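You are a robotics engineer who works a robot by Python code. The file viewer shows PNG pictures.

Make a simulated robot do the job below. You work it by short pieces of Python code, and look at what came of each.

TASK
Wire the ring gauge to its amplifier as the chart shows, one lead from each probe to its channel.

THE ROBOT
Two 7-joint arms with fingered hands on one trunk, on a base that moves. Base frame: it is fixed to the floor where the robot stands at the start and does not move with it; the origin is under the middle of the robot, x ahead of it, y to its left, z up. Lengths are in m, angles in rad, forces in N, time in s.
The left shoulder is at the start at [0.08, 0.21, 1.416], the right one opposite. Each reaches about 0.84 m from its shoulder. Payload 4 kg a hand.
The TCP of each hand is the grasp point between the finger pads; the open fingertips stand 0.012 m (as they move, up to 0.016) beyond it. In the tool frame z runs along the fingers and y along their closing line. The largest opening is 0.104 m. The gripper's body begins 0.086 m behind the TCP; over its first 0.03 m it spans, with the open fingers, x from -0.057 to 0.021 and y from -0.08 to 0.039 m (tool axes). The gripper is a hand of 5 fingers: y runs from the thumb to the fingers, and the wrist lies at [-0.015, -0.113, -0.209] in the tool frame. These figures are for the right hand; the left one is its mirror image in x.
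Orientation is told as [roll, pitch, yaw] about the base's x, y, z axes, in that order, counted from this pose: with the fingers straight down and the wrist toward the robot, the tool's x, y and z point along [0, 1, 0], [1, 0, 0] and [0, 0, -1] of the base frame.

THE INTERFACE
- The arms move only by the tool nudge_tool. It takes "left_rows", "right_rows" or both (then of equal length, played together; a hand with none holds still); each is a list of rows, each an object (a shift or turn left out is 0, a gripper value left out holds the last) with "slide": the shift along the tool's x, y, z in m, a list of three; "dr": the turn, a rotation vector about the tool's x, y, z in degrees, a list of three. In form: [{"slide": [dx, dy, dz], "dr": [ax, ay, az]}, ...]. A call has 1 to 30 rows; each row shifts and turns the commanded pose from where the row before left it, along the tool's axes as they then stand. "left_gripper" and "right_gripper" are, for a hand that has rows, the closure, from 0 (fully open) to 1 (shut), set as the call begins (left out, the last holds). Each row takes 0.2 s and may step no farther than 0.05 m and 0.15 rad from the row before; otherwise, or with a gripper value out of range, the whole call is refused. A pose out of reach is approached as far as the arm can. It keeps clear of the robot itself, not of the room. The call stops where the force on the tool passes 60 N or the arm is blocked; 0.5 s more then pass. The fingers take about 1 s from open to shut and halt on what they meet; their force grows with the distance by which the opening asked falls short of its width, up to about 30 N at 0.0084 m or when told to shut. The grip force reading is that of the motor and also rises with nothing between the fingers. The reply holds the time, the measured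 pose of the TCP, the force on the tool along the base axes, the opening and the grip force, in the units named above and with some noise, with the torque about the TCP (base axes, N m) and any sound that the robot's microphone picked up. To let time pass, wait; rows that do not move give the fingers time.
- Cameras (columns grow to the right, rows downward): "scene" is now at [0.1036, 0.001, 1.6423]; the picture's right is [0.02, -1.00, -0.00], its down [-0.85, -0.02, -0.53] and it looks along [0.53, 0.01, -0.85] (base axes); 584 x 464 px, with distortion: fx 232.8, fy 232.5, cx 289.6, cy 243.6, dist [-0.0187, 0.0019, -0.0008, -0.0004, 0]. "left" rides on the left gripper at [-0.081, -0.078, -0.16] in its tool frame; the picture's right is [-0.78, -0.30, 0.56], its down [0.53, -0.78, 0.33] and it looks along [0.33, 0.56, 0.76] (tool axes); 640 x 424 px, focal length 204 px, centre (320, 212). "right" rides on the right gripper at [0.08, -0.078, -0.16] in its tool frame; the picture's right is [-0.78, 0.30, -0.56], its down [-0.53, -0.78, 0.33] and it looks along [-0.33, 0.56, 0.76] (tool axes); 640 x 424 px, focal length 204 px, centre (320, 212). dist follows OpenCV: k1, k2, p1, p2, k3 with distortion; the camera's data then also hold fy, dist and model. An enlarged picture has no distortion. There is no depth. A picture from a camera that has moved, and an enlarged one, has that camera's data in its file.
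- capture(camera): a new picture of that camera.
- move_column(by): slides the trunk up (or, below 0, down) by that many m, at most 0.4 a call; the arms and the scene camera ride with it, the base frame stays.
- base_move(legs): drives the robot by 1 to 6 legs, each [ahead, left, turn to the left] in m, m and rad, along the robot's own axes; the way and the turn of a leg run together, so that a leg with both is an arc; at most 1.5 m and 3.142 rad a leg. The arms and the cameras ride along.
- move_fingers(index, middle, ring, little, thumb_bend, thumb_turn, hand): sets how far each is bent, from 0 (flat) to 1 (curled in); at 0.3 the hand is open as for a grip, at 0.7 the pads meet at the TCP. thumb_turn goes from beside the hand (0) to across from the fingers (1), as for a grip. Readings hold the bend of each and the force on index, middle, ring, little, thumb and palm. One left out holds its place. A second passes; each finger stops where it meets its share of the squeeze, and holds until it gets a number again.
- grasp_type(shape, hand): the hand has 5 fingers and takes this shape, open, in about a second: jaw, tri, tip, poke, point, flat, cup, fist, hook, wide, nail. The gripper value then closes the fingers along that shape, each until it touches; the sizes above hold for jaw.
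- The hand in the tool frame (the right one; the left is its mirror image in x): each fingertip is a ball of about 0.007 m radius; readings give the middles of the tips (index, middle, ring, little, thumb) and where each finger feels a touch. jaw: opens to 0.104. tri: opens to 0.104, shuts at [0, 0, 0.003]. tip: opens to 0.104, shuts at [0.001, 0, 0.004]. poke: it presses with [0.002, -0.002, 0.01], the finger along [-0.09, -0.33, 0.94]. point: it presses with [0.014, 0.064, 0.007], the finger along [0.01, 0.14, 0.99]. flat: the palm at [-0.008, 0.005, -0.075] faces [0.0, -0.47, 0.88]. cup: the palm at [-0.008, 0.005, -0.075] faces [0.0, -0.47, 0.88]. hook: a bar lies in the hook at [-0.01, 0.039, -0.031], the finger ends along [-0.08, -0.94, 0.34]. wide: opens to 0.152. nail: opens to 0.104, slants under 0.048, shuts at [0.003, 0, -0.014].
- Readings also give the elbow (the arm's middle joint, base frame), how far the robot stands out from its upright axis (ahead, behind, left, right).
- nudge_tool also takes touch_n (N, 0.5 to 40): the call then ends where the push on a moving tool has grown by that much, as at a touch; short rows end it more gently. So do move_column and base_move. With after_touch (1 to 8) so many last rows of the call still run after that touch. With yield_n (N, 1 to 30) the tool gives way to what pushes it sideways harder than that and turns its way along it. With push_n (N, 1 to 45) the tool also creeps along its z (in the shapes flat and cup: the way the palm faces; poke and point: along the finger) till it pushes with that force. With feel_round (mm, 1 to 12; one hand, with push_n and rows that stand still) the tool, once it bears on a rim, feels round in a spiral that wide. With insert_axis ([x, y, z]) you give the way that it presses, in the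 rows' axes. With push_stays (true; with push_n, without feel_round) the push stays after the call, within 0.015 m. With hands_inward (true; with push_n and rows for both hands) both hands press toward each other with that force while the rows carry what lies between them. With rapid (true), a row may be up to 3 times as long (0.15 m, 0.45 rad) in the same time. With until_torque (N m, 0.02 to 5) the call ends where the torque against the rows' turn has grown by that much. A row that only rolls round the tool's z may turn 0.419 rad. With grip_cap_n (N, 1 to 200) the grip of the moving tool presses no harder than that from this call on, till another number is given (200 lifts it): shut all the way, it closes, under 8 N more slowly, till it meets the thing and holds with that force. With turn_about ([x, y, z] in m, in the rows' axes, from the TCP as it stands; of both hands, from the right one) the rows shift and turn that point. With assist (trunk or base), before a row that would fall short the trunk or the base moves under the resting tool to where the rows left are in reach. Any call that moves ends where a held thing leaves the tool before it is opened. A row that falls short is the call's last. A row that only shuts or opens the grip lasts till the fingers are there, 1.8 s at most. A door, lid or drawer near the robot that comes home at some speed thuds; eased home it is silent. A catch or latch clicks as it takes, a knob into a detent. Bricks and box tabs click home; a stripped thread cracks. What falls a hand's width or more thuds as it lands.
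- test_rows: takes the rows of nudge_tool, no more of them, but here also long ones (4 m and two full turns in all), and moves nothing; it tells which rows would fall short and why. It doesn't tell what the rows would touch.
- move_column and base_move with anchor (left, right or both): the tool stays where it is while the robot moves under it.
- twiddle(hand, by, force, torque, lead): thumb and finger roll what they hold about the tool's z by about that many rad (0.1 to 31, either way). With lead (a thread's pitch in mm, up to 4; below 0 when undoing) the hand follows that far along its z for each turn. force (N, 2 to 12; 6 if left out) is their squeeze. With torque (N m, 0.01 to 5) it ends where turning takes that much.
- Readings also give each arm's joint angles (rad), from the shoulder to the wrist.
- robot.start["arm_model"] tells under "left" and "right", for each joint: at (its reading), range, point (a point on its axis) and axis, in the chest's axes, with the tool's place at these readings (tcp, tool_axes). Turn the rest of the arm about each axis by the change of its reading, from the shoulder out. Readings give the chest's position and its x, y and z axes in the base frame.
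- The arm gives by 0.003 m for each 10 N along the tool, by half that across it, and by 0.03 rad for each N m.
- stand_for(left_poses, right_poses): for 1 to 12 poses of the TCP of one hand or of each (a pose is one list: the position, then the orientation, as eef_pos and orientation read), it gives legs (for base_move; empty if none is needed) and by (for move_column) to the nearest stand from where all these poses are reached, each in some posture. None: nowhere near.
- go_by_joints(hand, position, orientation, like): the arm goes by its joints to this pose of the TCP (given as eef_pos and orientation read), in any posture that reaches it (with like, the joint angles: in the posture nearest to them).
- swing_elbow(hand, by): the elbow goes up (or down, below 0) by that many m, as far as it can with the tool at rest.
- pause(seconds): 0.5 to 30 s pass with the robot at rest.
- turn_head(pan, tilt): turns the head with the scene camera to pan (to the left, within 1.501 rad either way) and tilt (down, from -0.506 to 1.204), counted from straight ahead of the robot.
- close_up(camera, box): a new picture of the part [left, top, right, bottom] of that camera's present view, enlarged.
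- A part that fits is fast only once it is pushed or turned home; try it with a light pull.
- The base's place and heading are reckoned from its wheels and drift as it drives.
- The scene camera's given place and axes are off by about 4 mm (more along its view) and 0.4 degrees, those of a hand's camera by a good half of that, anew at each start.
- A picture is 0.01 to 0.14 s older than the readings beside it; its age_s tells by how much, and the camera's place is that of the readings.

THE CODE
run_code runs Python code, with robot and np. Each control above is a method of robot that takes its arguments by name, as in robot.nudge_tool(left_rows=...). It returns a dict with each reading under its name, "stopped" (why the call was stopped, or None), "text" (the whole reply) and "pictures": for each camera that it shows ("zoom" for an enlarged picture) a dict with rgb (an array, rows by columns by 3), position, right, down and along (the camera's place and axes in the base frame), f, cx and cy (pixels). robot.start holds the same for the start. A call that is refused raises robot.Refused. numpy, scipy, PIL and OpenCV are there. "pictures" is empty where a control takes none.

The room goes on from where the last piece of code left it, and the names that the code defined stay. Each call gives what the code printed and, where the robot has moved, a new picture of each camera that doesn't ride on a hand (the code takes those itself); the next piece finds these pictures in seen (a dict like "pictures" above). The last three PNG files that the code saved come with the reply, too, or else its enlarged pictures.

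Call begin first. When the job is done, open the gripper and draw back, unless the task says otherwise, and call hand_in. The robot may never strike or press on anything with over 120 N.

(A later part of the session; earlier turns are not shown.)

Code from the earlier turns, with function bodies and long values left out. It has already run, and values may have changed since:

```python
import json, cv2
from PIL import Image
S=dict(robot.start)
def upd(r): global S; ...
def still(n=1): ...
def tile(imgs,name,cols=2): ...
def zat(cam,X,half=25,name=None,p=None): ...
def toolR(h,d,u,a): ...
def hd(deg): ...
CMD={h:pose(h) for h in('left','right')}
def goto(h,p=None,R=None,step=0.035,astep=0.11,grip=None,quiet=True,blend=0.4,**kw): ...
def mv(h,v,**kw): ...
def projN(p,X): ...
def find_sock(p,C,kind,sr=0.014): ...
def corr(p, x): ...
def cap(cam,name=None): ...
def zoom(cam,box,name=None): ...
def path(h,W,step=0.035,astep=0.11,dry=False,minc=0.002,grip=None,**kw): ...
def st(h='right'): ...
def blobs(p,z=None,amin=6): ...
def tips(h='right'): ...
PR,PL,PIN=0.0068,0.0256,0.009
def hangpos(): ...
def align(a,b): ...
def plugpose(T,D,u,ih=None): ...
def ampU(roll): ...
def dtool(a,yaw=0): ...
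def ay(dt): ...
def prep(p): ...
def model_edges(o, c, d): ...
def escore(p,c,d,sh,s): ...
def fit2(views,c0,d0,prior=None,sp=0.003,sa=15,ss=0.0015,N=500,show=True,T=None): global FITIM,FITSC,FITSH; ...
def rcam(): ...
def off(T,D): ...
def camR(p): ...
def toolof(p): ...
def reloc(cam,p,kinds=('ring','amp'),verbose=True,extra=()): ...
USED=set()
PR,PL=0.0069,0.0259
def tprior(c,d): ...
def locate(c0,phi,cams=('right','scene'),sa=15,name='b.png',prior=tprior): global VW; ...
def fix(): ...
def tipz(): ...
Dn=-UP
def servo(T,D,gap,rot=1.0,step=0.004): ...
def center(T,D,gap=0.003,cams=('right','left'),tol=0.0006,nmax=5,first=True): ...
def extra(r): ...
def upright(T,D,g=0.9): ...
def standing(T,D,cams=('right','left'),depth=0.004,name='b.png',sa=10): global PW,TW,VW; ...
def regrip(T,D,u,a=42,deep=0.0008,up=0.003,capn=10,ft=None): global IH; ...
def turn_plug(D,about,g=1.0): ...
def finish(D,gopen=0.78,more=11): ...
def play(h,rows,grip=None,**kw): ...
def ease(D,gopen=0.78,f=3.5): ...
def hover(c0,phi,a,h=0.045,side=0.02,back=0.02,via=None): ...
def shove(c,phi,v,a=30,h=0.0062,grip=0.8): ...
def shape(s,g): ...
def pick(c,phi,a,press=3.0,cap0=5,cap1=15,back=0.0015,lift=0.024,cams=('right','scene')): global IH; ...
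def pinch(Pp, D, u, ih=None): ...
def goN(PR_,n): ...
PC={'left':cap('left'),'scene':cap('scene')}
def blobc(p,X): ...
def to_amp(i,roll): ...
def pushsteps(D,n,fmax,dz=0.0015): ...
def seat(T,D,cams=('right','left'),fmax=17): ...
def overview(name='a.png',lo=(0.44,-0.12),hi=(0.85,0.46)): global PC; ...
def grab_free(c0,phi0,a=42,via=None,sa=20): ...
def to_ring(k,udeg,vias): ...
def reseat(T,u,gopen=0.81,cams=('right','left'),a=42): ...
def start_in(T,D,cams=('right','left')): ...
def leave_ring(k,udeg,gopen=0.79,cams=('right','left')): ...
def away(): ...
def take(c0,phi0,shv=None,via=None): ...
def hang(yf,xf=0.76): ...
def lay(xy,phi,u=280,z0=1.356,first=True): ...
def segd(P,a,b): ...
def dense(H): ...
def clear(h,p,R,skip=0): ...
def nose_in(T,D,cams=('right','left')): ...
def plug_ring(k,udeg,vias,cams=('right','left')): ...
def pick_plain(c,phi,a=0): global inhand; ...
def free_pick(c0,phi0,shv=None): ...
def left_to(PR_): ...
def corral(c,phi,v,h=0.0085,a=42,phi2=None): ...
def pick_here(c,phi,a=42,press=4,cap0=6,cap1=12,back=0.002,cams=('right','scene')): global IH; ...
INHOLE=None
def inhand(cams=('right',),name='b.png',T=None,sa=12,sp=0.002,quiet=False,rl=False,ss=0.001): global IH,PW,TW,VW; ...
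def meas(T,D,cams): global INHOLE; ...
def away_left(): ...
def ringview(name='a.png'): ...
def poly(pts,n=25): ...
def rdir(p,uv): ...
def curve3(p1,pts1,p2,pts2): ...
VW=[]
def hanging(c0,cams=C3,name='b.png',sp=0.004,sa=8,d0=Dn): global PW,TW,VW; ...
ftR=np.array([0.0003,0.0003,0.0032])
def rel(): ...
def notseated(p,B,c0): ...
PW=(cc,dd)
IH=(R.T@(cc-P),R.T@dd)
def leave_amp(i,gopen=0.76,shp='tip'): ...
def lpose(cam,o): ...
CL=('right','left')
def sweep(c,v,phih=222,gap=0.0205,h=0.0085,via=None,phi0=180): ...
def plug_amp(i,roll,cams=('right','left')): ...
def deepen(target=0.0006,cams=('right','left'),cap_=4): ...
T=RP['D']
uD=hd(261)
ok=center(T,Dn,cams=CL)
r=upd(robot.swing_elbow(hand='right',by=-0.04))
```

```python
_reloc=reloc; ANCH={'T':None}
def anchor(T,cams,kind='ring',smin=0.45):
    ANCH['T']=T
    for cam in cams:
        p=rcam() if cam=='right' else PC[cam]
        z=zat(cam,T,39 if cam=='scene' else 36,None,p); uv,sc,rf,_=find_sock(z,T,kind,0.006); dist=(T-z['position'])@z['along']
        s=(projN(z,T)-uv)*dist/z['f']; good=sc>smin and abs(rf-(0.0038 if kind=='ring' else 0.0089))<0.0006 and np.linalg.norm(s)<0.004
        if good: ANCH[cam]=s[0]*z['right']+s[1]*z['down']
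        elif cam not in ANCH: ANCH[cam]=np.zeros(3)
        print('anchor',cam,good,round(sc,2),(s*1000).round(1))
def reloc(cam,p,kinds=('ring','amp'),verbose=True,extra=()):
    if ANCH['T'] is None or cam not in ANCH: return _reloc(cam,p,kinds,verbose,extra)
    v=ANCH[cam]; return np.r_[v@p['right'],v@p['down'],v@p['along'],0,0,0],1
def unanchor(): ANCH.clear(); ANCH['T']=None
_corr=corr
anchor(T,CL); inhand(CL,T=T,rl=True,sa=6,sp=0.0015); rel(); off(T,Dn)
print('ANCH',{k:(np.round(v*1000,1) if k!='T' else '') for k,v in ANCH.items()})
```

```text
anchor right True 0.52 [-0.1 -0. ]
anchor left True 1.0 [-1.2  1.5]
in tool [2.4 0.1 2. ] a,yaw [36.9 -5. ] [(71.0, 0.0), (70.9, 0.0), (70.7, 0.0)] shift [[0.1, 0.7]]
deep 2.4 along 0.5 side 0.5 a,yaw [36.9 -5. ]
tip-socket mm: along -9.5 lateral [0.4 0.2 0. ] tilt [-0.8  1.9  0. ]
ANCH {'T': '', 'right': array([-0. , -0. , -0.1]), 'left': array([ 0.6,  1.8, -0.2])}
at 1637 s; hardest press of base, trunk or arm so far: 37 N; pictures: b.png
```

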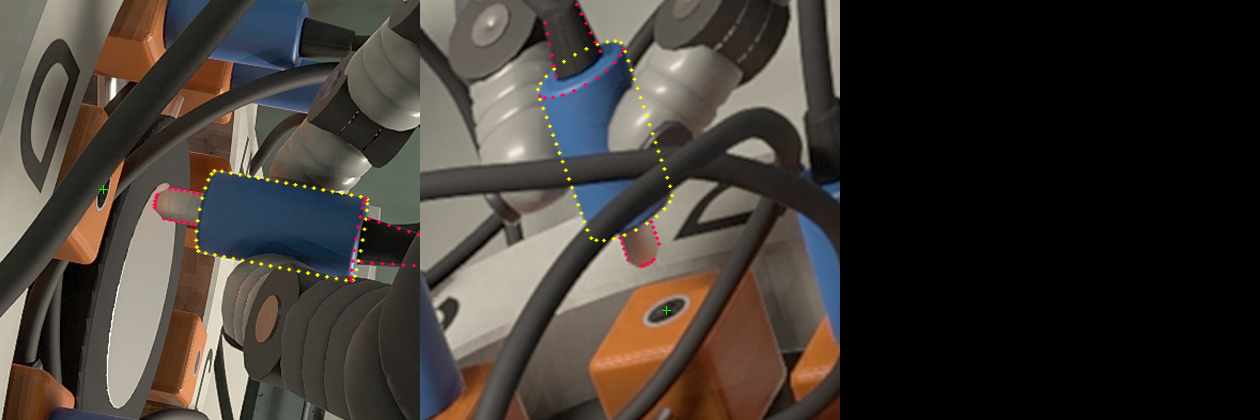

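```python
def center2(T,D,cams,gap=0.003,tol=0.0007,nmax=4):
    for it in range(nmax+1):
        anchor(T,cams); inhand(cams,T=T,rl=True,quiet=True,sa=6,sp=0.0015); e=off(T,D); lat=e-D*(e@D)
        if np.linalg.norm(lat)<tol and -(e@D)<gap+0.0025: return True
        if e@D>-0.0008 or it==nmax: return np.linalg.norm(lat)<tol*1.5
        ang=np.degrees(np.arccos(min(1,PW[1]@D))); c,d=PW; t=c+d*(PL/2+PIN); Q=align(d,D) if ang>3.5 else np.eye(3)
        P,R=CMD['right'] if it else TW; CMD['right']=(P,R); t=P+R@(IH[0]+IH[1]*(PL/2+PIN))
        goto('right',t-0.8*lat+D*(-gap-e@D)*0.9+Q@(P-t),Q@R,step=0.003,astep=0.04,blend=0); play('right',still(1))
ok=center2(T,Dn,CL); print(ok,S['right_joint angles'])
if ok:
    e=off(T,Dn); r=mv('right',Dn*(0.003-e@Dn),step=0.001,touch_n=3,blend=0,grip=1.0,grip_cap_n=12); print(S['right_contact_force'],S['right_finger forces'])
    print(meas(T,Dn,CL)); zr=zat('right',T+[0,0,0.012],26,'a.png',rcam()); st()
```

```text
anchor right True 0.54 [-0. -0.]
anchor left True 1.0 [-1.2  1.5]
tip-socket mm: along -9.7 lateral [ 0.6 -0.1  0. ] tilt [-0.8  1.9  0. ]
anchor right True 0.94 [ 0.4 -0.2]
anchor left True 0.98 [-1.1  1.3]
tip-socket mm: along -4.3 lateral [-0.3  0.5  0. ] tilt [-0.6  1.3  0. ]
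True [0.354, 0.84, -1.082, 0.864, 1.855, -1.717, -2.908]
tip-socket mm: along -4.3 lateral [-0.3  0.5  0. ] tilt [-0.6  1.3  0. ]
[-0.3, 0.1, 1.0] [4.9, 0.0, 0.0, 0.1, 5.3, 0.0]
tip-socket mm: along 1.5 lateral [ 0.4 -0.3  0. ] tilt [-0.4  1.7  0. ]
(np.float64(0.0014598930786527964), np.float64(1.7142362129595907), np.float64(0.0029181237061566374), np.float64(-0.00030361079329313534))
right p=[0.6343 0.204  0.9202] o=[-0.958 -0.105  2.991] F=[-0.3, 0.1, 1.0] M=[0.03, -0.02, -0.01] gap=0.0089 gf=5.3 ff=[4.9, 0.0, 0.0, 0.1, 5.3, 0.0] t=1640.0 
   q [0.349, 0.834, -1.08, 0.85, 1.852, -1.714, -2.923] elbow [0.4622, -0.1005, 1.0839]
at 1640 s; hardest press of base, trunk or arm so far: 37 N; pictures: scene, b.png, a.png
```

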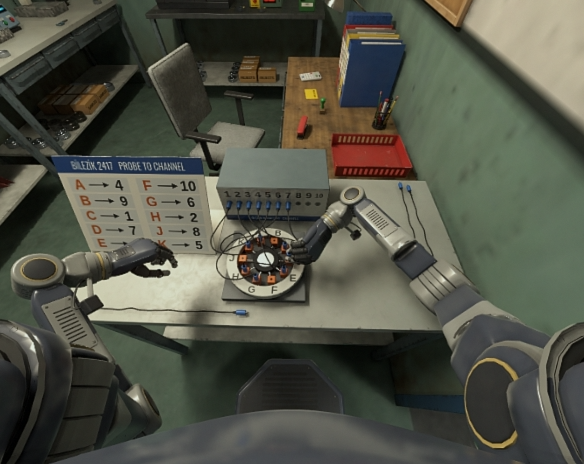

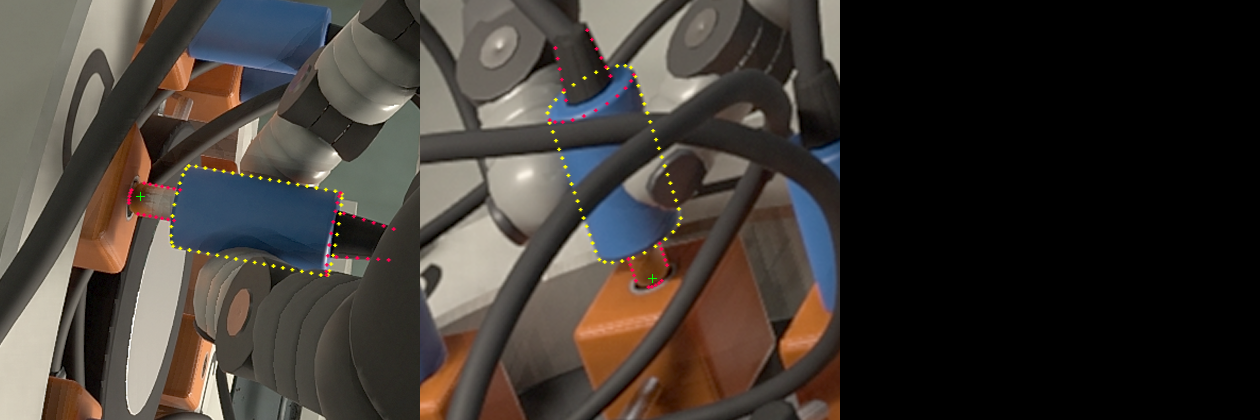

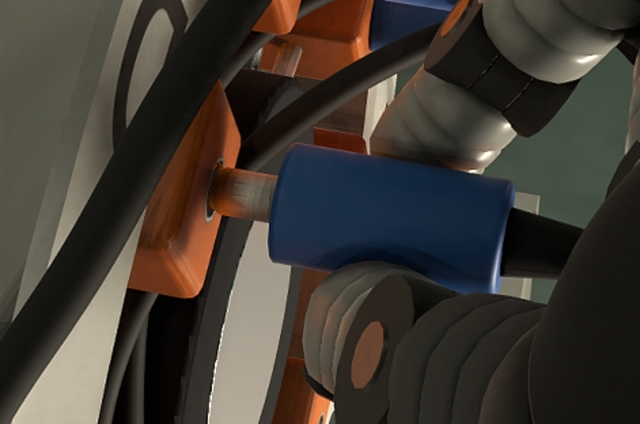

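```python
def nose2(T,D,cams):
    for k in range(5):
        pushsteps(D,2,6.5,0.001); dep,tilt,deep,along=meas(T,D,cams); F=-np.array(S['right_contact_force'])@D; print('   deep %.1f along %.1f'%(deep*1000,along*1000),S['right_finger_gap'])
        if dep>0.0036 or F>6.5 or abs(deep)>0.0055 or tilt>8: break
    return dep>0.0028
ok=nose2(T,Dn,CL); print(ok)
if ok:
    play('right',still(1),grip=1.0,grip_cap_n=15); ok=seat(T,Dn,CL); print(ok)
zr=zat('right',T+[0,0,0.012],26,'a.png',rcam()); st()
```

```text
push [(2.0, 0.4, 5.0), (2.0, 0.1, 7.9)]
tip-socket mm: along 1.2 lateral [-0.4 -0.5  0. ] tilt [3.  0.8 0. ]
   deep 1.8 along -0.0 0.0083
  push [(2.6, 0.2, 11.5), (4.0, 1.0, 12.2)]
tip-socket mm: along 3.1 lateral [-0.3 -0.2  0. ] tilt [ 1.8 -0.3  0. ]
   deep 3.6 along -0.5 0.0089
  push [(4.3, 2.1, 12.2), (5.4, 1.6, 12.3)]
tip-socket mm: along 4.7 lateral [ 0.5 -0.2  0. ] tilt [1.8 2.1 0. ]
   deep 3.9 along -1.2 0.009
True
tip-socket mm: along 4.5 lateral [0.5 0.2 0. ] tilt [11.6  2.7  0. ]
   deep 2.3 along -3.8
  turn [-5.4, 1.9, 2.9] {}
  push [(5.4, 6.3, 15.7), (7.8, 6.4, 15.8), (7.8, 4.1, 15.1)]
tip-socket mm: along 2.9 lateral [1.2 0.8 0. ] tilt [11.4  4.4  0. ]
   deep 1.6 along -6.7
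grip is going
False
right p=[0.6365 0.205  0.9115] o=[-0.882 -0.306  2.979] F=[-4.0, 0.8, 7.8] M=[-0.06, 0.2, -0.01] gap=0.0067 gf=15.2 ff=[15.1, 0.0, 0.0, 0.1, 11.7, 0.1] t=1648.4 
   q [0.183, 0.908, -1.03, 0.546, 1.929, -1.831, -2.897] elbow [0.4886, -0.0717, 1.0994]
at 1648 s; hardest press of base, trunk or arm so far: 37 N; pictures: scene, b.png, a.png
```

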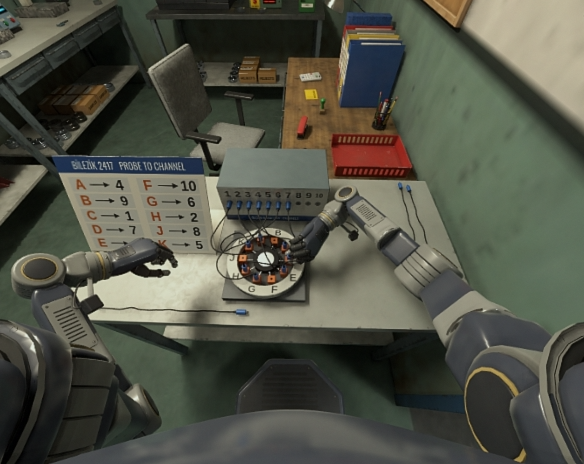

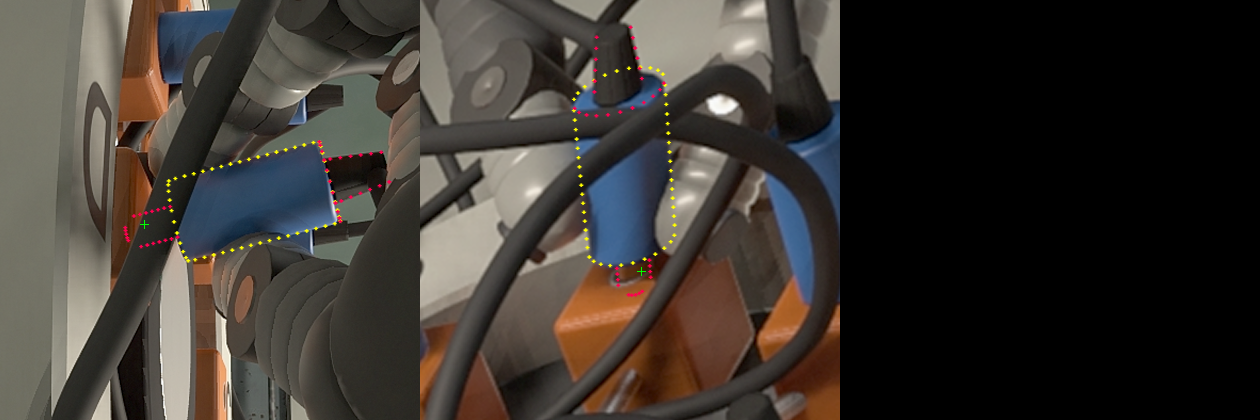

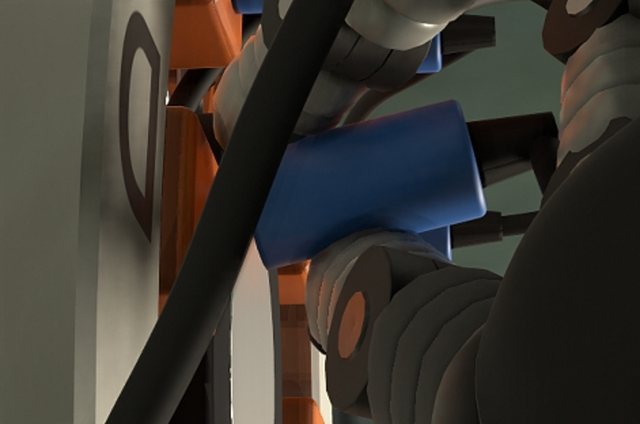

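```python
ease(Dn,0.81,f=4.5); PC['left']=cap('left')
unanchor(); e=standing(T,Dn,cams=('right','left'),depth=0.003,name='b.png'); zr=zat('right',T+[0,0,0.012],30,'a.png',rcam()); st(); print(np.round(np.array(tips())*1000,1))
```

```text
ease [7.8, 5.9, 3.6] open F [0.0, 0.7, -0.2] {}
[(62.8, 0.0), (62.8, 0.5), (62.6, 0.4)]
tip-socket mm: along 3.4 lateral [ 0.9 -0.4  0. ] tilt [-2.9  3.3  0. ]
right p=[0.6359 0.2058 0.9139] o=[-0.872 -0.317  2.977] F=[0.0, 0.7, -0.2] M=[-0.01, 0.0, 0.02] gap=0.0202 gf=0.0 ff=[0.0, 0.0, 0.0, 0.0, 0.0, 0.1] t=1651.9 
   q [0.19, 0.902, -1.028, 0.565, 1.927, -1.836, -2.871] elbow [0.4904, -0.07, 1.0973]
[[  0.1  17.    3.5]
 [ -0.4 -18.    3.2]]
at 1652 s; hardest press of base, trunk or arm so far: 37 N; pictures: scene, b.png, a.png
```

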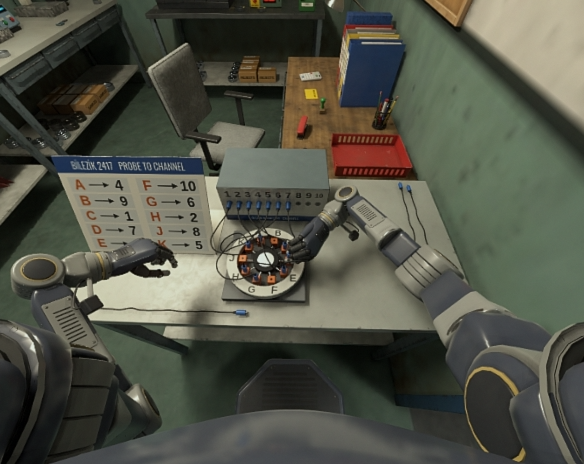

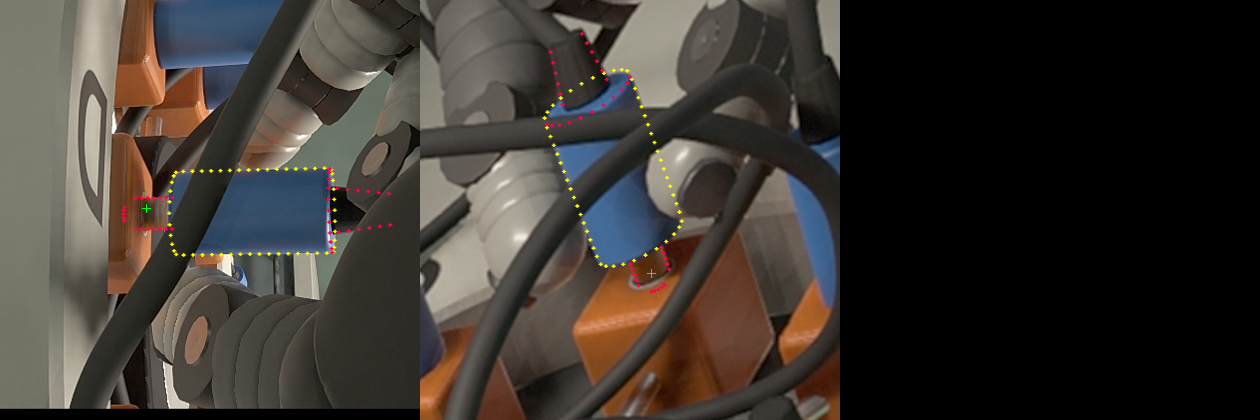

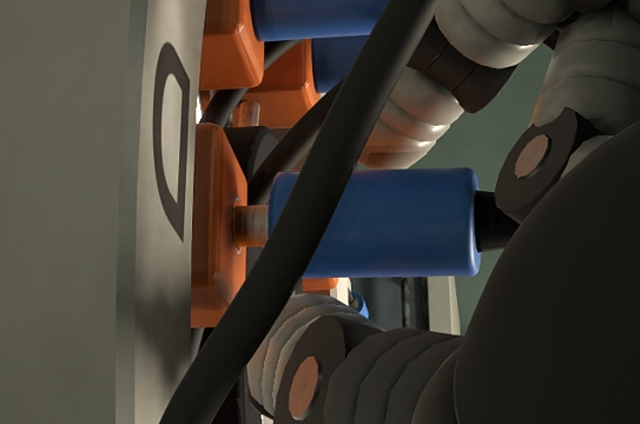

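```python
def standing2(T,D,cams,depth,name='b.png'):
    global PW,VW,TW,INHOLE
    c0=T+D*(depth-PIN-PL/2); VW=[]
    for cam in cams:
        p=rcam() if cam=='right' else PC[cam]
        z=zat(cam,c0,39 if cam=='scene' else 38,None,p); VW.append(z if cam=='right' else corr(z,_reloc(cam,p,verbose=False)[0]))
    TW=toolof(VW[0])
    def pri(c,d):
        e=c+d*(PL/2+PIN)-T; return (e-D*(e@D)[:,None])/0.0015
    PW=fit2(VW,c0,D,pri,sp=0.0025,sa=8,T=T,N=400,ss=0.0012)
    if name: tile(FITIM,name,3)
    return off(T,D)
def regrip2(T,udeg,cams,a=42,deep=0.0008,up=0.003,capn=10,depth=0.0034):
    global IH
    u=hd(udeg); R=toolR('right',Dn,u,a); c,d=PW; CMD['right']=TW
    goto('right',c-up*d-deep*u-R@ftR,R,step=0.004,astep=0.04,blend=0); play('right',still(1))
    for it in range(3):
        standing2(T,Dn,cams,depth); dp,al,sd=rel(); c,d=PW; P,Rt=TW
        e=(c-up*d-deep*u)-(P+Rt@((tips()[0]+tips()[1])/2)); print('  err',(e*1000).round(1))
        if np.linalg.norm(e)<0.0009: break
        mv('right',e*0.8,blend=0); play('right',still(1))
    r=play('right',still(3),grip=1.0,grip_cap_n=capn); print('shut',S['right_contact_force'],S['right_finger forces'],S['right_finger_gap'])
    IH=(Rt.T@(c-P)*[1,0,1],Rt.T@d)
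regrip2(T,260,CL); print(meas(T,Dn,CL)); st()
```

```text
tip-socket mm: along 3.7 lateral [ 1.2 -0.2  0. ] tilt [-3.2  4.5  0. ]
deep 1.9 along 2.2 side 3.5 a,yaw [45.2  5. ]
  err [-3.4 -0.5  1. ]
tip-socket mm: along 4.7 lateral [ 1.2 -0.5  0. ] tilt [-3.3  4.8  0. ]
deep 1.6 along 1.5 side -0.6 a,yaw [45.5  5.1]
  err [ 0.6 -1.   1.3]
tip-socket mm: along 4.6 lateral [ 1.2 -0.6  0. ] tilt [-3.2  4.8  0. ]
deep 1.3 along 2.0 side -0.5 a,yaw [45.5  5. ]
  err [ 0.6 -0.7  0.9]
shut [-1.3, 0.5, 1.6] [11.1, 0.0, 0.0, 0.0, 9.2, 0.1] 0.0065
tip-socket mm: along 3.5 lateral [ 1.4 -0.4  0. ] tilt [-2.9  1.7  0. ]
(np.float64(0.0034822859043103227), np.float64(3.3837580265373153), np.float64(-0.00046152185362987886), np.float64(0.0030513960218058723))
right p=[0.6362 0.1991 0.9224] o=[-0.849  0.018  2.963] F=[-1.3, 0.5, 1.6] M=[0.02, 0.04, -0.01] gap=0.0065 gf=10.3 ff=[11.1, 0.0, 0.0, 0.0, 9.2, 0.1] t=1658.9 
   q [0.408, 0.817, -1.098, 1.033, 1.702, -1.651, -2.8] elbow [0.4567, -0.1089, 1.0791]
at 1659 s; hardest press of base, trunk or arm so far: 37 N; pictures: scene, b.png
```

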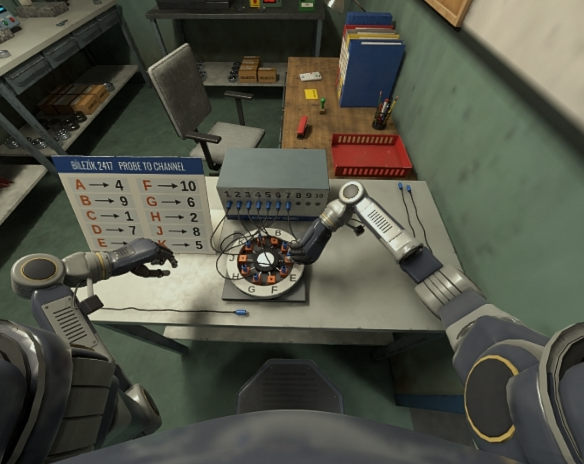

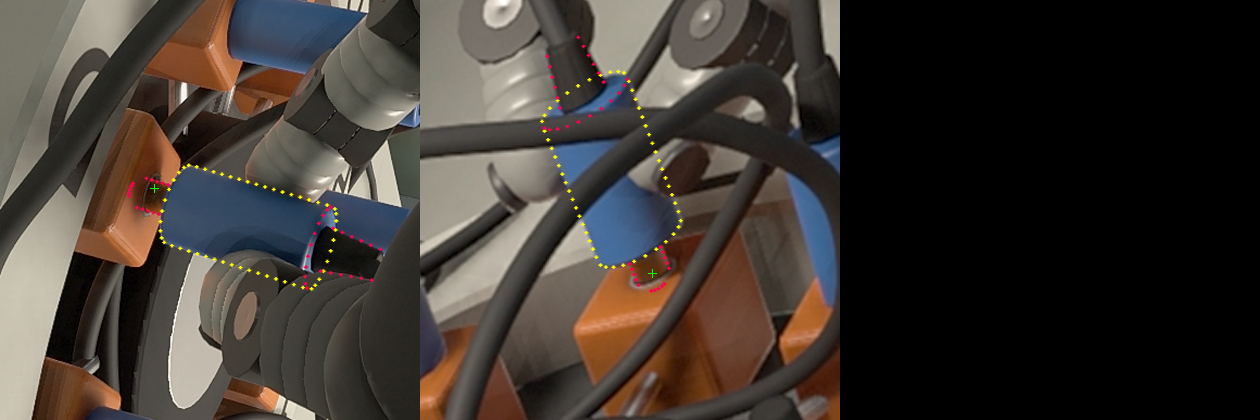

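```python
c,d=PW; e=-(d-Dn*(d@Dn))*0.02; print(e); mv('right',-e,blend=0,grip=1.0,grip_cap_n=18); play('right',still(2))
ok=seat(T,Dn,CL); print(ok); zr=zat('right',T+[0,0,0.012],26,'a.png',rcam()); st()
```

```text
[ 0.001  -0.0006 -0.    ]
tip-socket mm: along 3.0 lateral [-0.3 -0.7  0. ] tilt [ 0.1 -0.   0. ]
   deep -0.4 along 2.5
  push [(4.0, 2.7, 18.8), (6.6, 2.4, 19.3), (9.2, 3.5, 19.6)]
tip-socket mm: along 4.3 lateral [ 0.3 -0.2  0. ] tilt [1.8 3.3 0. ]
   deep -0.5 along 2.0
  turn [-3.9, 1.4, 4.6] {}
  push [(8.4, 2.2, 19.4), (10.6, 3.1, 20.1), (8.4, 3.4, 20.2)]
tip-socket mm: along 8.7 lateral [ 0.9 -0.9  0. ] tilt [ 1.2 -0.5  0. ]
   deep -0.7 along 2.1
home
True
right p=[0.6362 0.2006 0.9159] o=[-0.792 -0.009  2.968] F=[-3.4, 0.4, 8.4] M=[0.05, 0.12, 0.0] gap=0.0059 gf=17.8 ff=[20.2, 0.0, 0.0, 0.1, 15.7, 0.0] t=1665.2 
   q [0.374, 0.852, -1.127, 0.986, 1.719, -1.651, -2.766] elbow [0.4643, -0.1051, 1.0881]
at 1665 s; hardest press of base, trunk or arm so far: 37 N; pictures: scene, b.png, a.png
```

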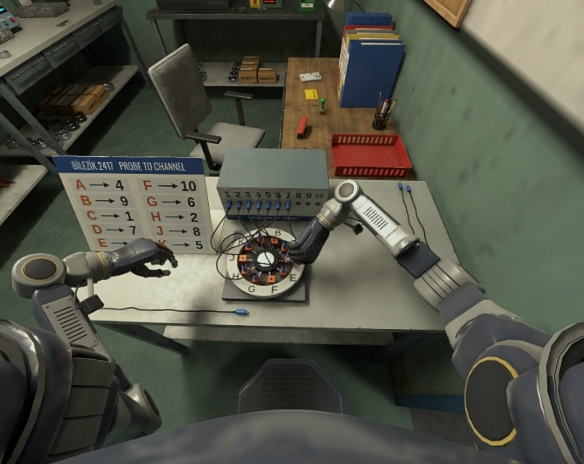

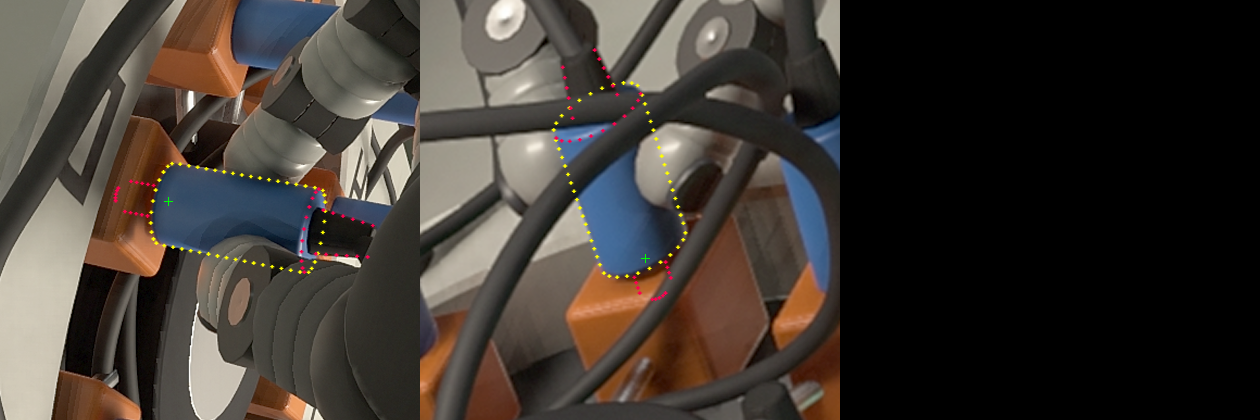

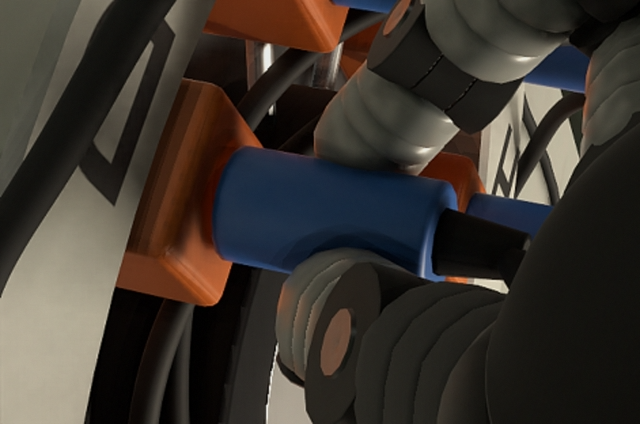

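```python
sn=pushsteps(Dn,3,15,0.0012)
if sn: pushsteps(Dn,2,11.5,0.0012)
print(sn,meas(T,Dn,CL)); zr=zat('right',T+[0,0,0.012],26,'a.png',rcam())
```

```text
push [(7.5, 4.7, 20.3), {'heard': 'snap'}]
  push [(7.3, 3.6, 20.2), (10.3, 3.8, 20.5)]
tip-socket mm: along 9.3 lateral [ 0.3 -1.1  0. ] tilt [ 2.5 -4.9  0. ]
True (np.float64(0.009257916903691488), np.float64(5.451103823914246), np.float64(-0.0018712675620841184), np.float64(0.0025231285360122493))
at 1667 s; hardest press of base, trunk or arm so far: 37 N; pictures: scene, b.png, a.png
```

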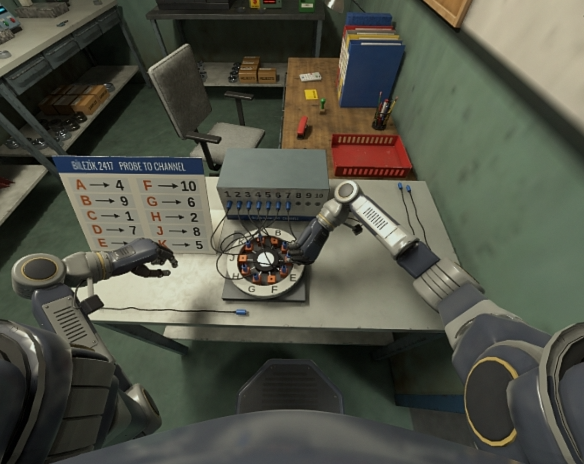

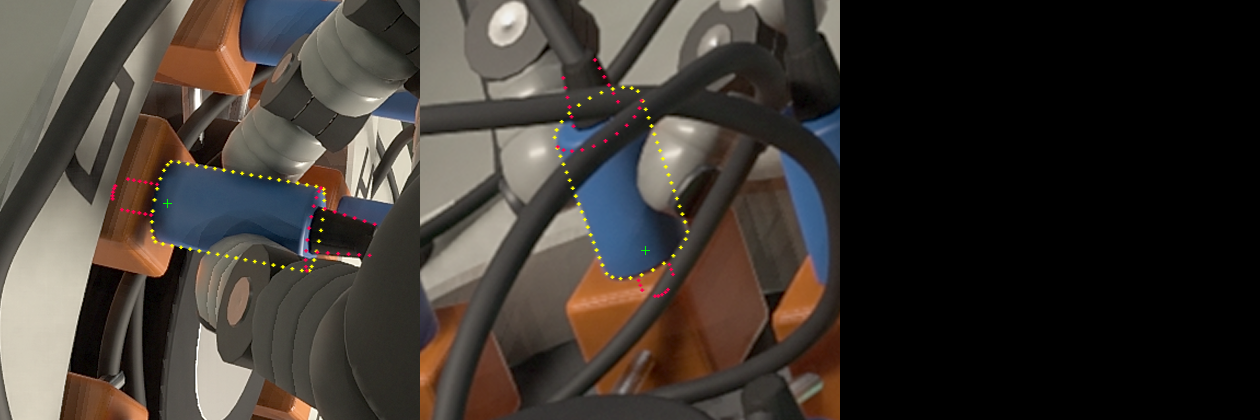

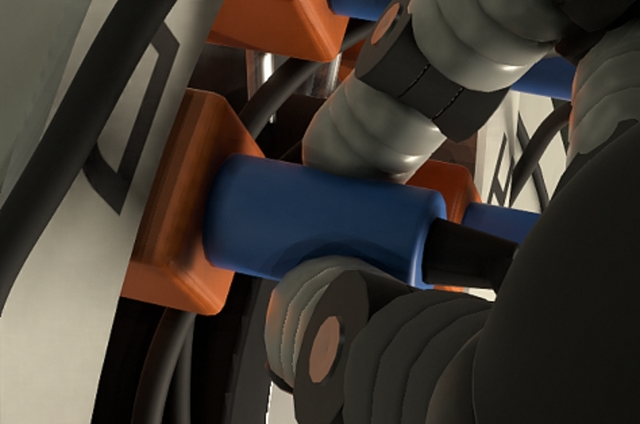

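```python
ease(Dn,0.81); USED.add('D'); P,R=CMD['right']; u=hd(260)
path('right',[(P+u*0.022+[0,0,0.014],R),(P+u*0.04+[0,0,0.045],R)],step=0.005,minc=-0.02,touch_n=2.5); print(S['right_contact_force']); PC['left']=cap('left')
b=zat('left',T+[0,0,0.04],50,'b.png',PC['left']); c_=zat('right',T+[0,0,0.03],110,'c.png',rcam())
```

```text
ease [10.3, 9.2, 7.2, 3.9, 0.8] open F [0.8, 0.0, -0.6] {}
[-1.0, -0.9, 0.2]
at 1674 s; hardest press of base, trunk or arm so far: 37 N; pictures: scene, b.png, c.png
```

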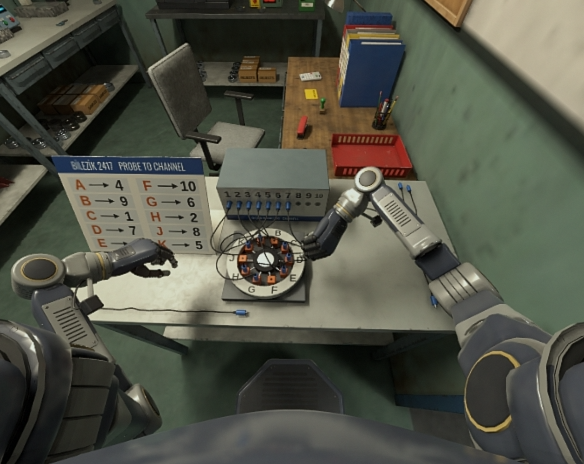

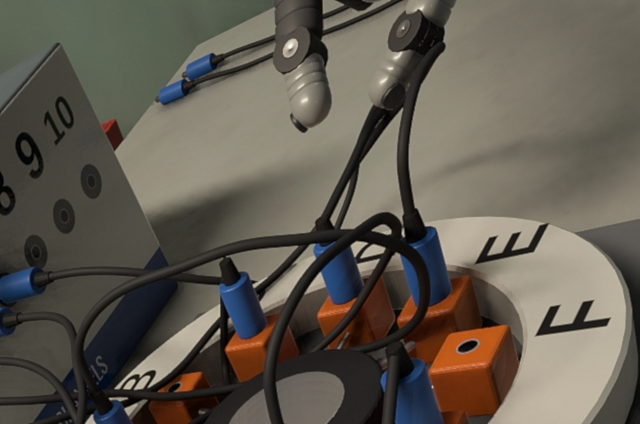

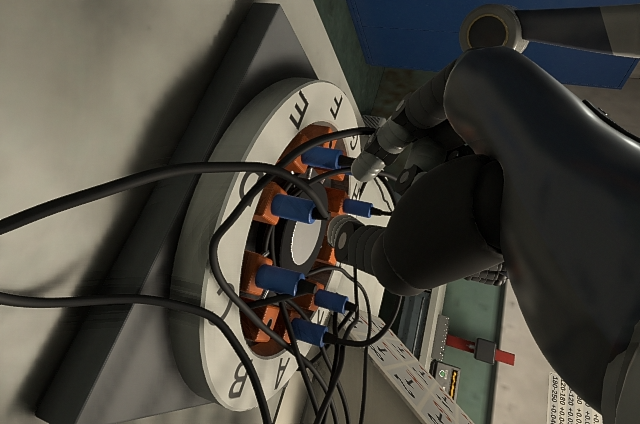

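```python
P,R=CMD['right']
path('right',[(P+[0,-0.015,0.07],R),([0.60,0.03,1.05],[-0.3,0,2.0]),([0.57,-0.02,1.04],[0,0,1.4])],step=0.025); fix(); PC['scene']=cap('scene'); PC['left']=cap('left'); a,b=ringview('b.png'); print(overview('a.png',lo=(0.44,-0.3))); st()
```

```text
[([0.712, 0.34, 0.858], 187), ([0.713, 0.219, 0.858], 153), ([0.668, 0.205, 0.858], 136), ([0.622, 0.341, 0.858], 144), ([0.62, 0.22, 0.858], 185), ([0.593, 0.304, 0.858], 147), ([0.483, 0.339, 0.858], 354)]
right p=[ 0.571  -0.023   1.0392] o=[-0.006  0.002  1.396] F=[-0.8, -0.1, 0.6] M=[0.0, 0.0, -0.01] gap=0.0206 gf=0.1 ff=[0.0, 0.0, 0.0, 0.0, 0.0, 0.1] t=1679.0 
   q [1.218, 0.848, -1.115, 1.871, 1.473, -1.749, -0.904] elbow [0.3256, -0.2223, 1.087]
at 1679 s; hardest press of base, trunk or arm so far: 37 N; pictures: scene, b.png, a.png
```

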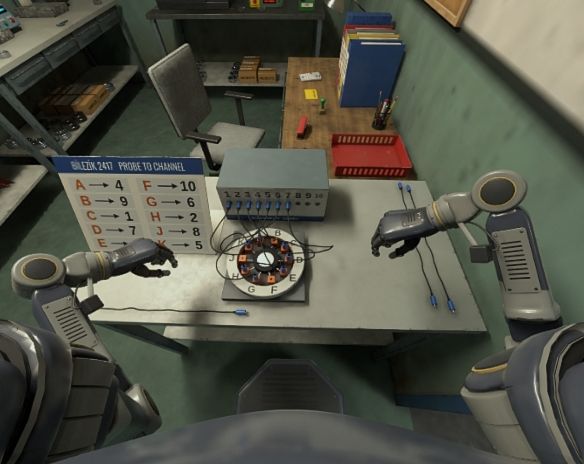

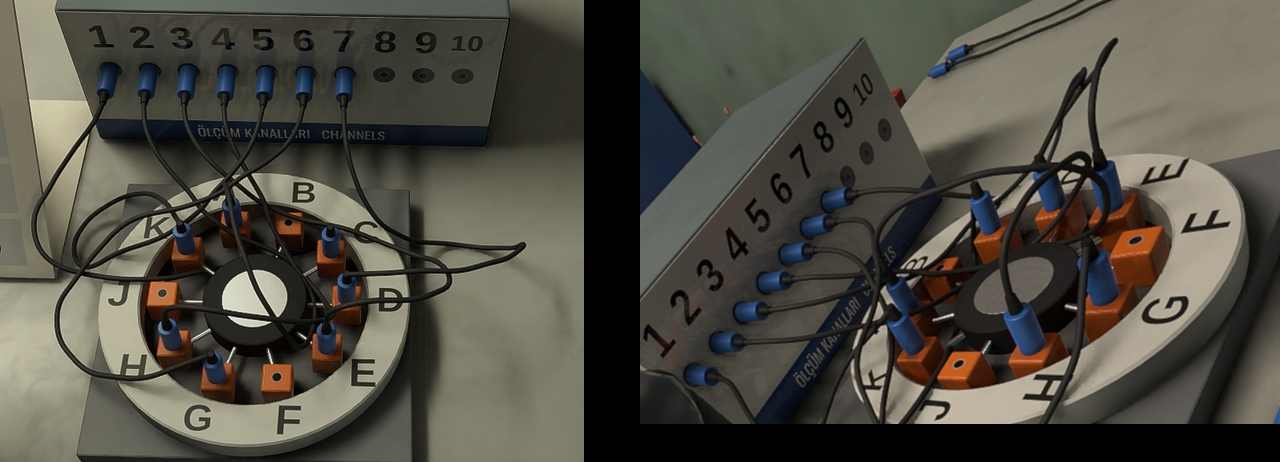

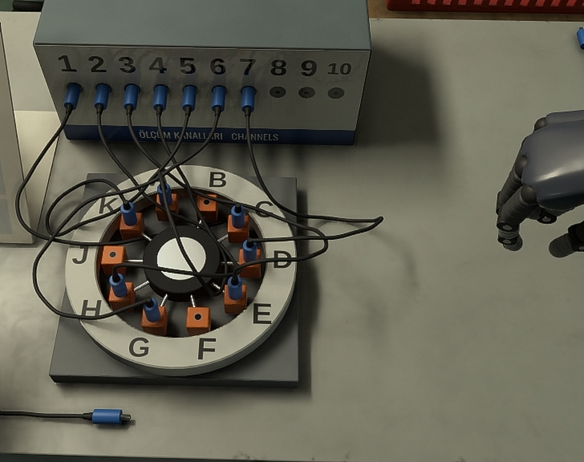

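```python
cn=sweep([0.52,-0.217,0.858],[0.015,0.10,0],via=[([0.57,-0.10,0.98],[0,0,1.8])])
mv('right',[0.01,0.02,0.02]); z=zoom('scene',[330,170,470,320],'b.png'); print([(X.round(3).tolist(),round(A)) for X,A in blobs(z)]); st()
```

```text
elbow [0.4672, -0.2235, 1.2092]
plug [ 0.5208 -0.219   0.8571] phi 176.2 dz 0.006 [(62.6, 0.0), (62.6, 0.0), (62.6, 0.0)] [[-1.6, -1.8]]
STOPPED: stopped in row 7 (right hand): the force on the tool changed by as much as was asked; the commanded pose now lies on the row's line, as far along as the tool got
[-0.8, 0.0, 0.7] [8.3, 8.4] elbow [0.4624, -0.2097, 1.1816]
[([0.99, -0.152, 0.858], 316), ([0.822, 0.138, 0.858], 235), ([0.821, 0.096, 0.858], 147), ([0.544, -0.118, 0.858], 346), ([0.503, -0.266, 0.858], 430)]
right p=[ 0.5497 -0.1159  0.923 ] o=[0.734 0.008 2.304] F=[-0.8, 1.3, -0.2] M=[0.0, 0.0, 0.0] gap=0.0034 gf=0.0 ff=[0.1, 0.1, 0.1, 0.0, 0.1, 0.0] t=1695.8 
   q [0.634, 1.283, -1.981, 0.892, 1.948, -1.937, -1.759] elbow [0.4878, -0.1965, 1.2106]
at 1696 s; hardest press of base, trunk or arm so far: 37 N; pictures: scene, a.png, b.png
```

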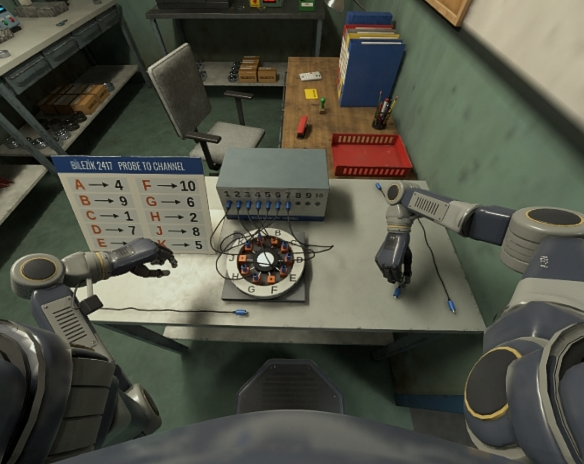

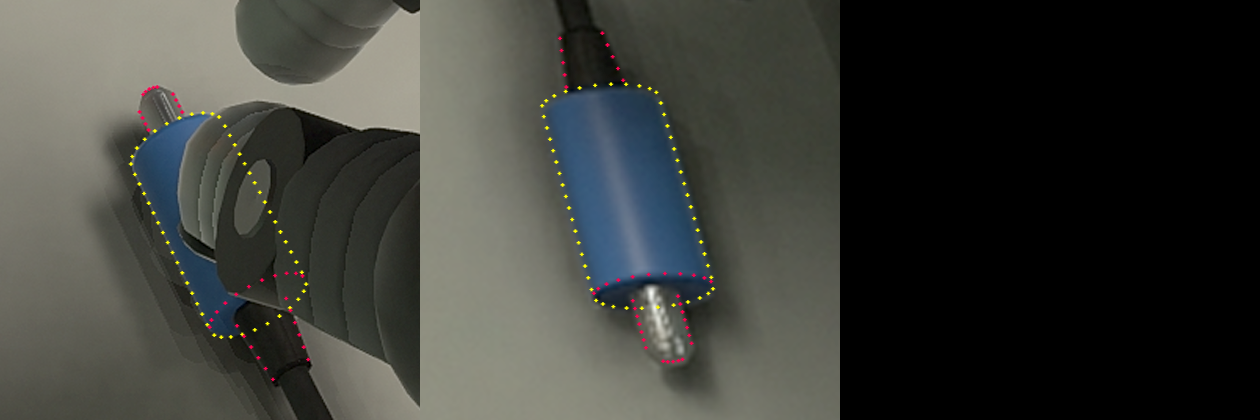

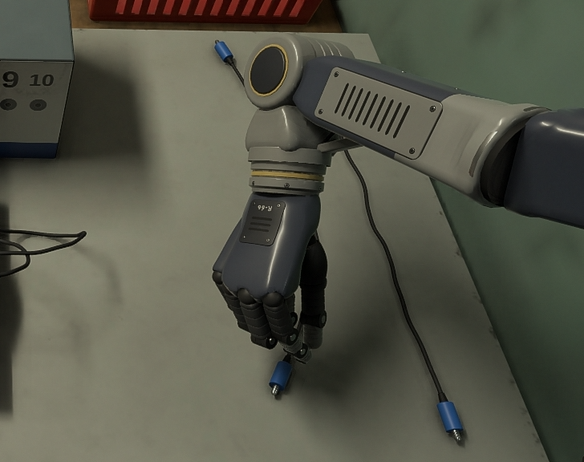

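```python
c,phi=locate([0.544,-0.118,0.858],152,cams=('scene',),sa=15,name=None)
ok=take(c,phi); print(ok); rel(); st()
```

```text
plug [ 0.5427 -0.1169  0.8579] phi 148.3 dz -0.001 [(42.1, 0.0), (42.1, 0.0), (42.0, 0.1)] []
plug [ 0.5434 -0.1167  0.8582] phi 148.0 dz 0.008 [(95.7, 0.0), (95.7, 0.2), (95.6, 0.0)] [[-0.1, -0.8]]
STOPPED: stopped in row 8 (right hand): the force on the tool changed by as much as was asked; the commanded pose now lies on the row's line, as far along as the tool got
down [-0.3, -0.9, 4.7] [0.9, 0.6, 0.0, 0.0, 3.0, 0.0] [4.5, 5.8]
shut [0.1, 0.1, 1.9] [2.5, 0.3, 0.0, 0.0, 2.5, 0.0] 0.0121
held [6.4, 0.0, 0.0, 0.0, 6.4, 0.1] 0.0088
in tool [  3.5  -1.4 -13.5] a,yaw [24.3 -3.1] [(73.9, 0.0), (73.9, 0.0), (73.8, 0.0)] shift [[0.1, -0.3]]
True
deep -1.0 along 0.6 side 0.0 a,yaw [24.3 -3.1]
right p=[ 0.5424 -0.1169  0.8662] o=[0.453 0.004 1.017] F=[0.5, -0.2, 0.2] M=[0.0, -0.01, 0.0] gap=0.0088 gf=6.8 ff=[6.4, 0.0, 0.0, 0.0, 6.4, 0.1] t=1710.7 
   q [1.398, 1.133, -1.902, 1.243, 2.046, -1.255, -1.185] elbow [0.2938, -0.2865, 1.1668]
at 1711 s; hardest press of base, trunk or arm so far: 37 N; pictures: scene, a.png, b.png
```

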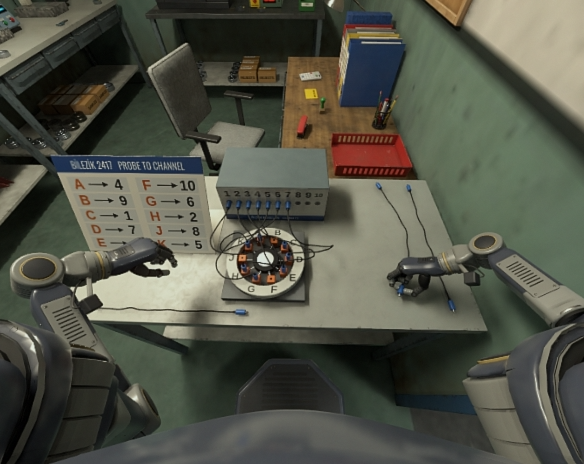

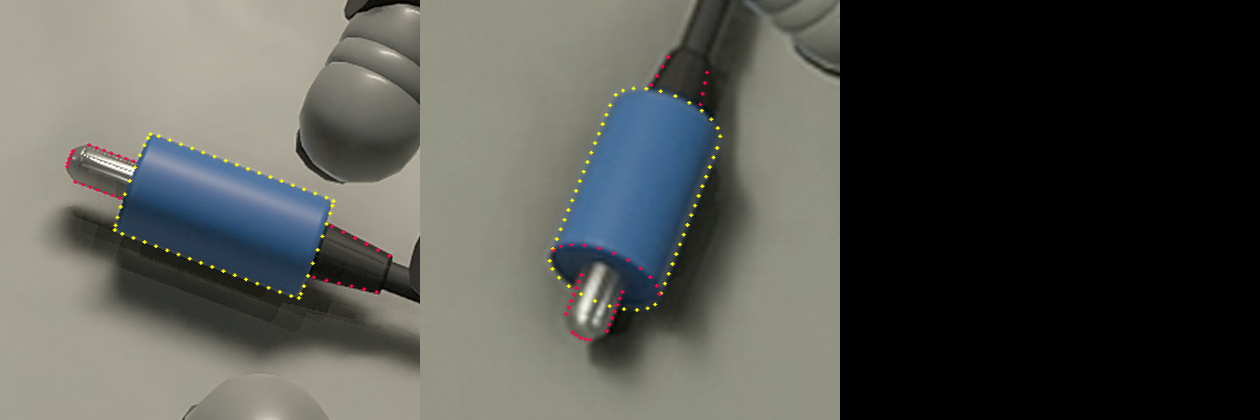

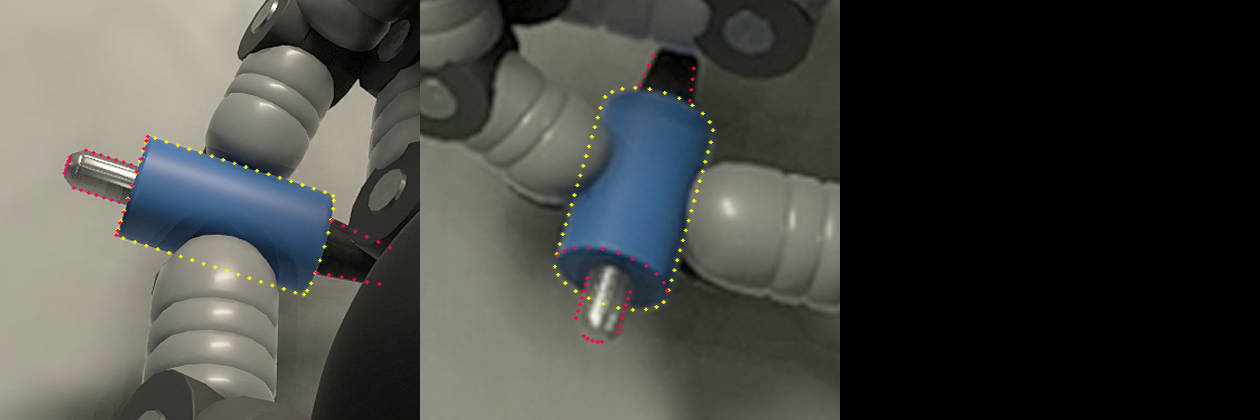

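```python
hang(-0.05,0.75); print(S['right_finger_gap'],S['right_contact_force'])
lay((0.525,0.01),188,first=False); o=overview('a.png'); print(o); st()
X=[x for x,A in o if x[1]<0.12 and x[1]>-0.1]; print(X)
c,phi=locate(np.array(X[0]),180,cams=('scene',),sa=30,name=None)
if 150<phi<220 and S['right_finger_gap']>0.005:
    PC['left']=cap('left'); ok=plug_amp(8,50); print(ok); st()
```

```text
0.0081 [0.1, -0.1, 0.1]
[([0.712, 0.34, 0.858], 181), ([0.713, 0.219, 0.858], 139), ([0.668, 0.205, 0.858], 130), ([0.622, 0.342, 0.858], 149), ([0.62, 0.22, 0.858], 181), ([0.593, 0.304, 0.858], 139), ([0.533, -0.041, 0.858], 375), ([0.484, 0.339, 0.858], 353)]
right p=[0.7422 0.0518 1.1939] o=[1.997 0.06  0.174] F=[-0.6, 0.1, -0.4] M=[0.01, 0.0, -0.01] gap=0.0076 gf=6.5 ff=[7.4, 0.0, 0.1, 0.0, 7.5, 0.0] t=1738.9 
   q [0.777, 0.571, -0.681, 1.307, 2.169, -1.119, 0.379] elbow [0.3648, -0.1245, 1.0252]
[[0.533, -0.041, 0.858]]
plug [ 0.5448 -0.033   0.8579] phi 117.8 dz 0.000 [(45.5, 0.0), (45.5, 0.1), (8.9, 2768.2)] []
at 1740 s; hardest press of base, trunk or arm so far: 37 N; pictures: scene, a.png
```

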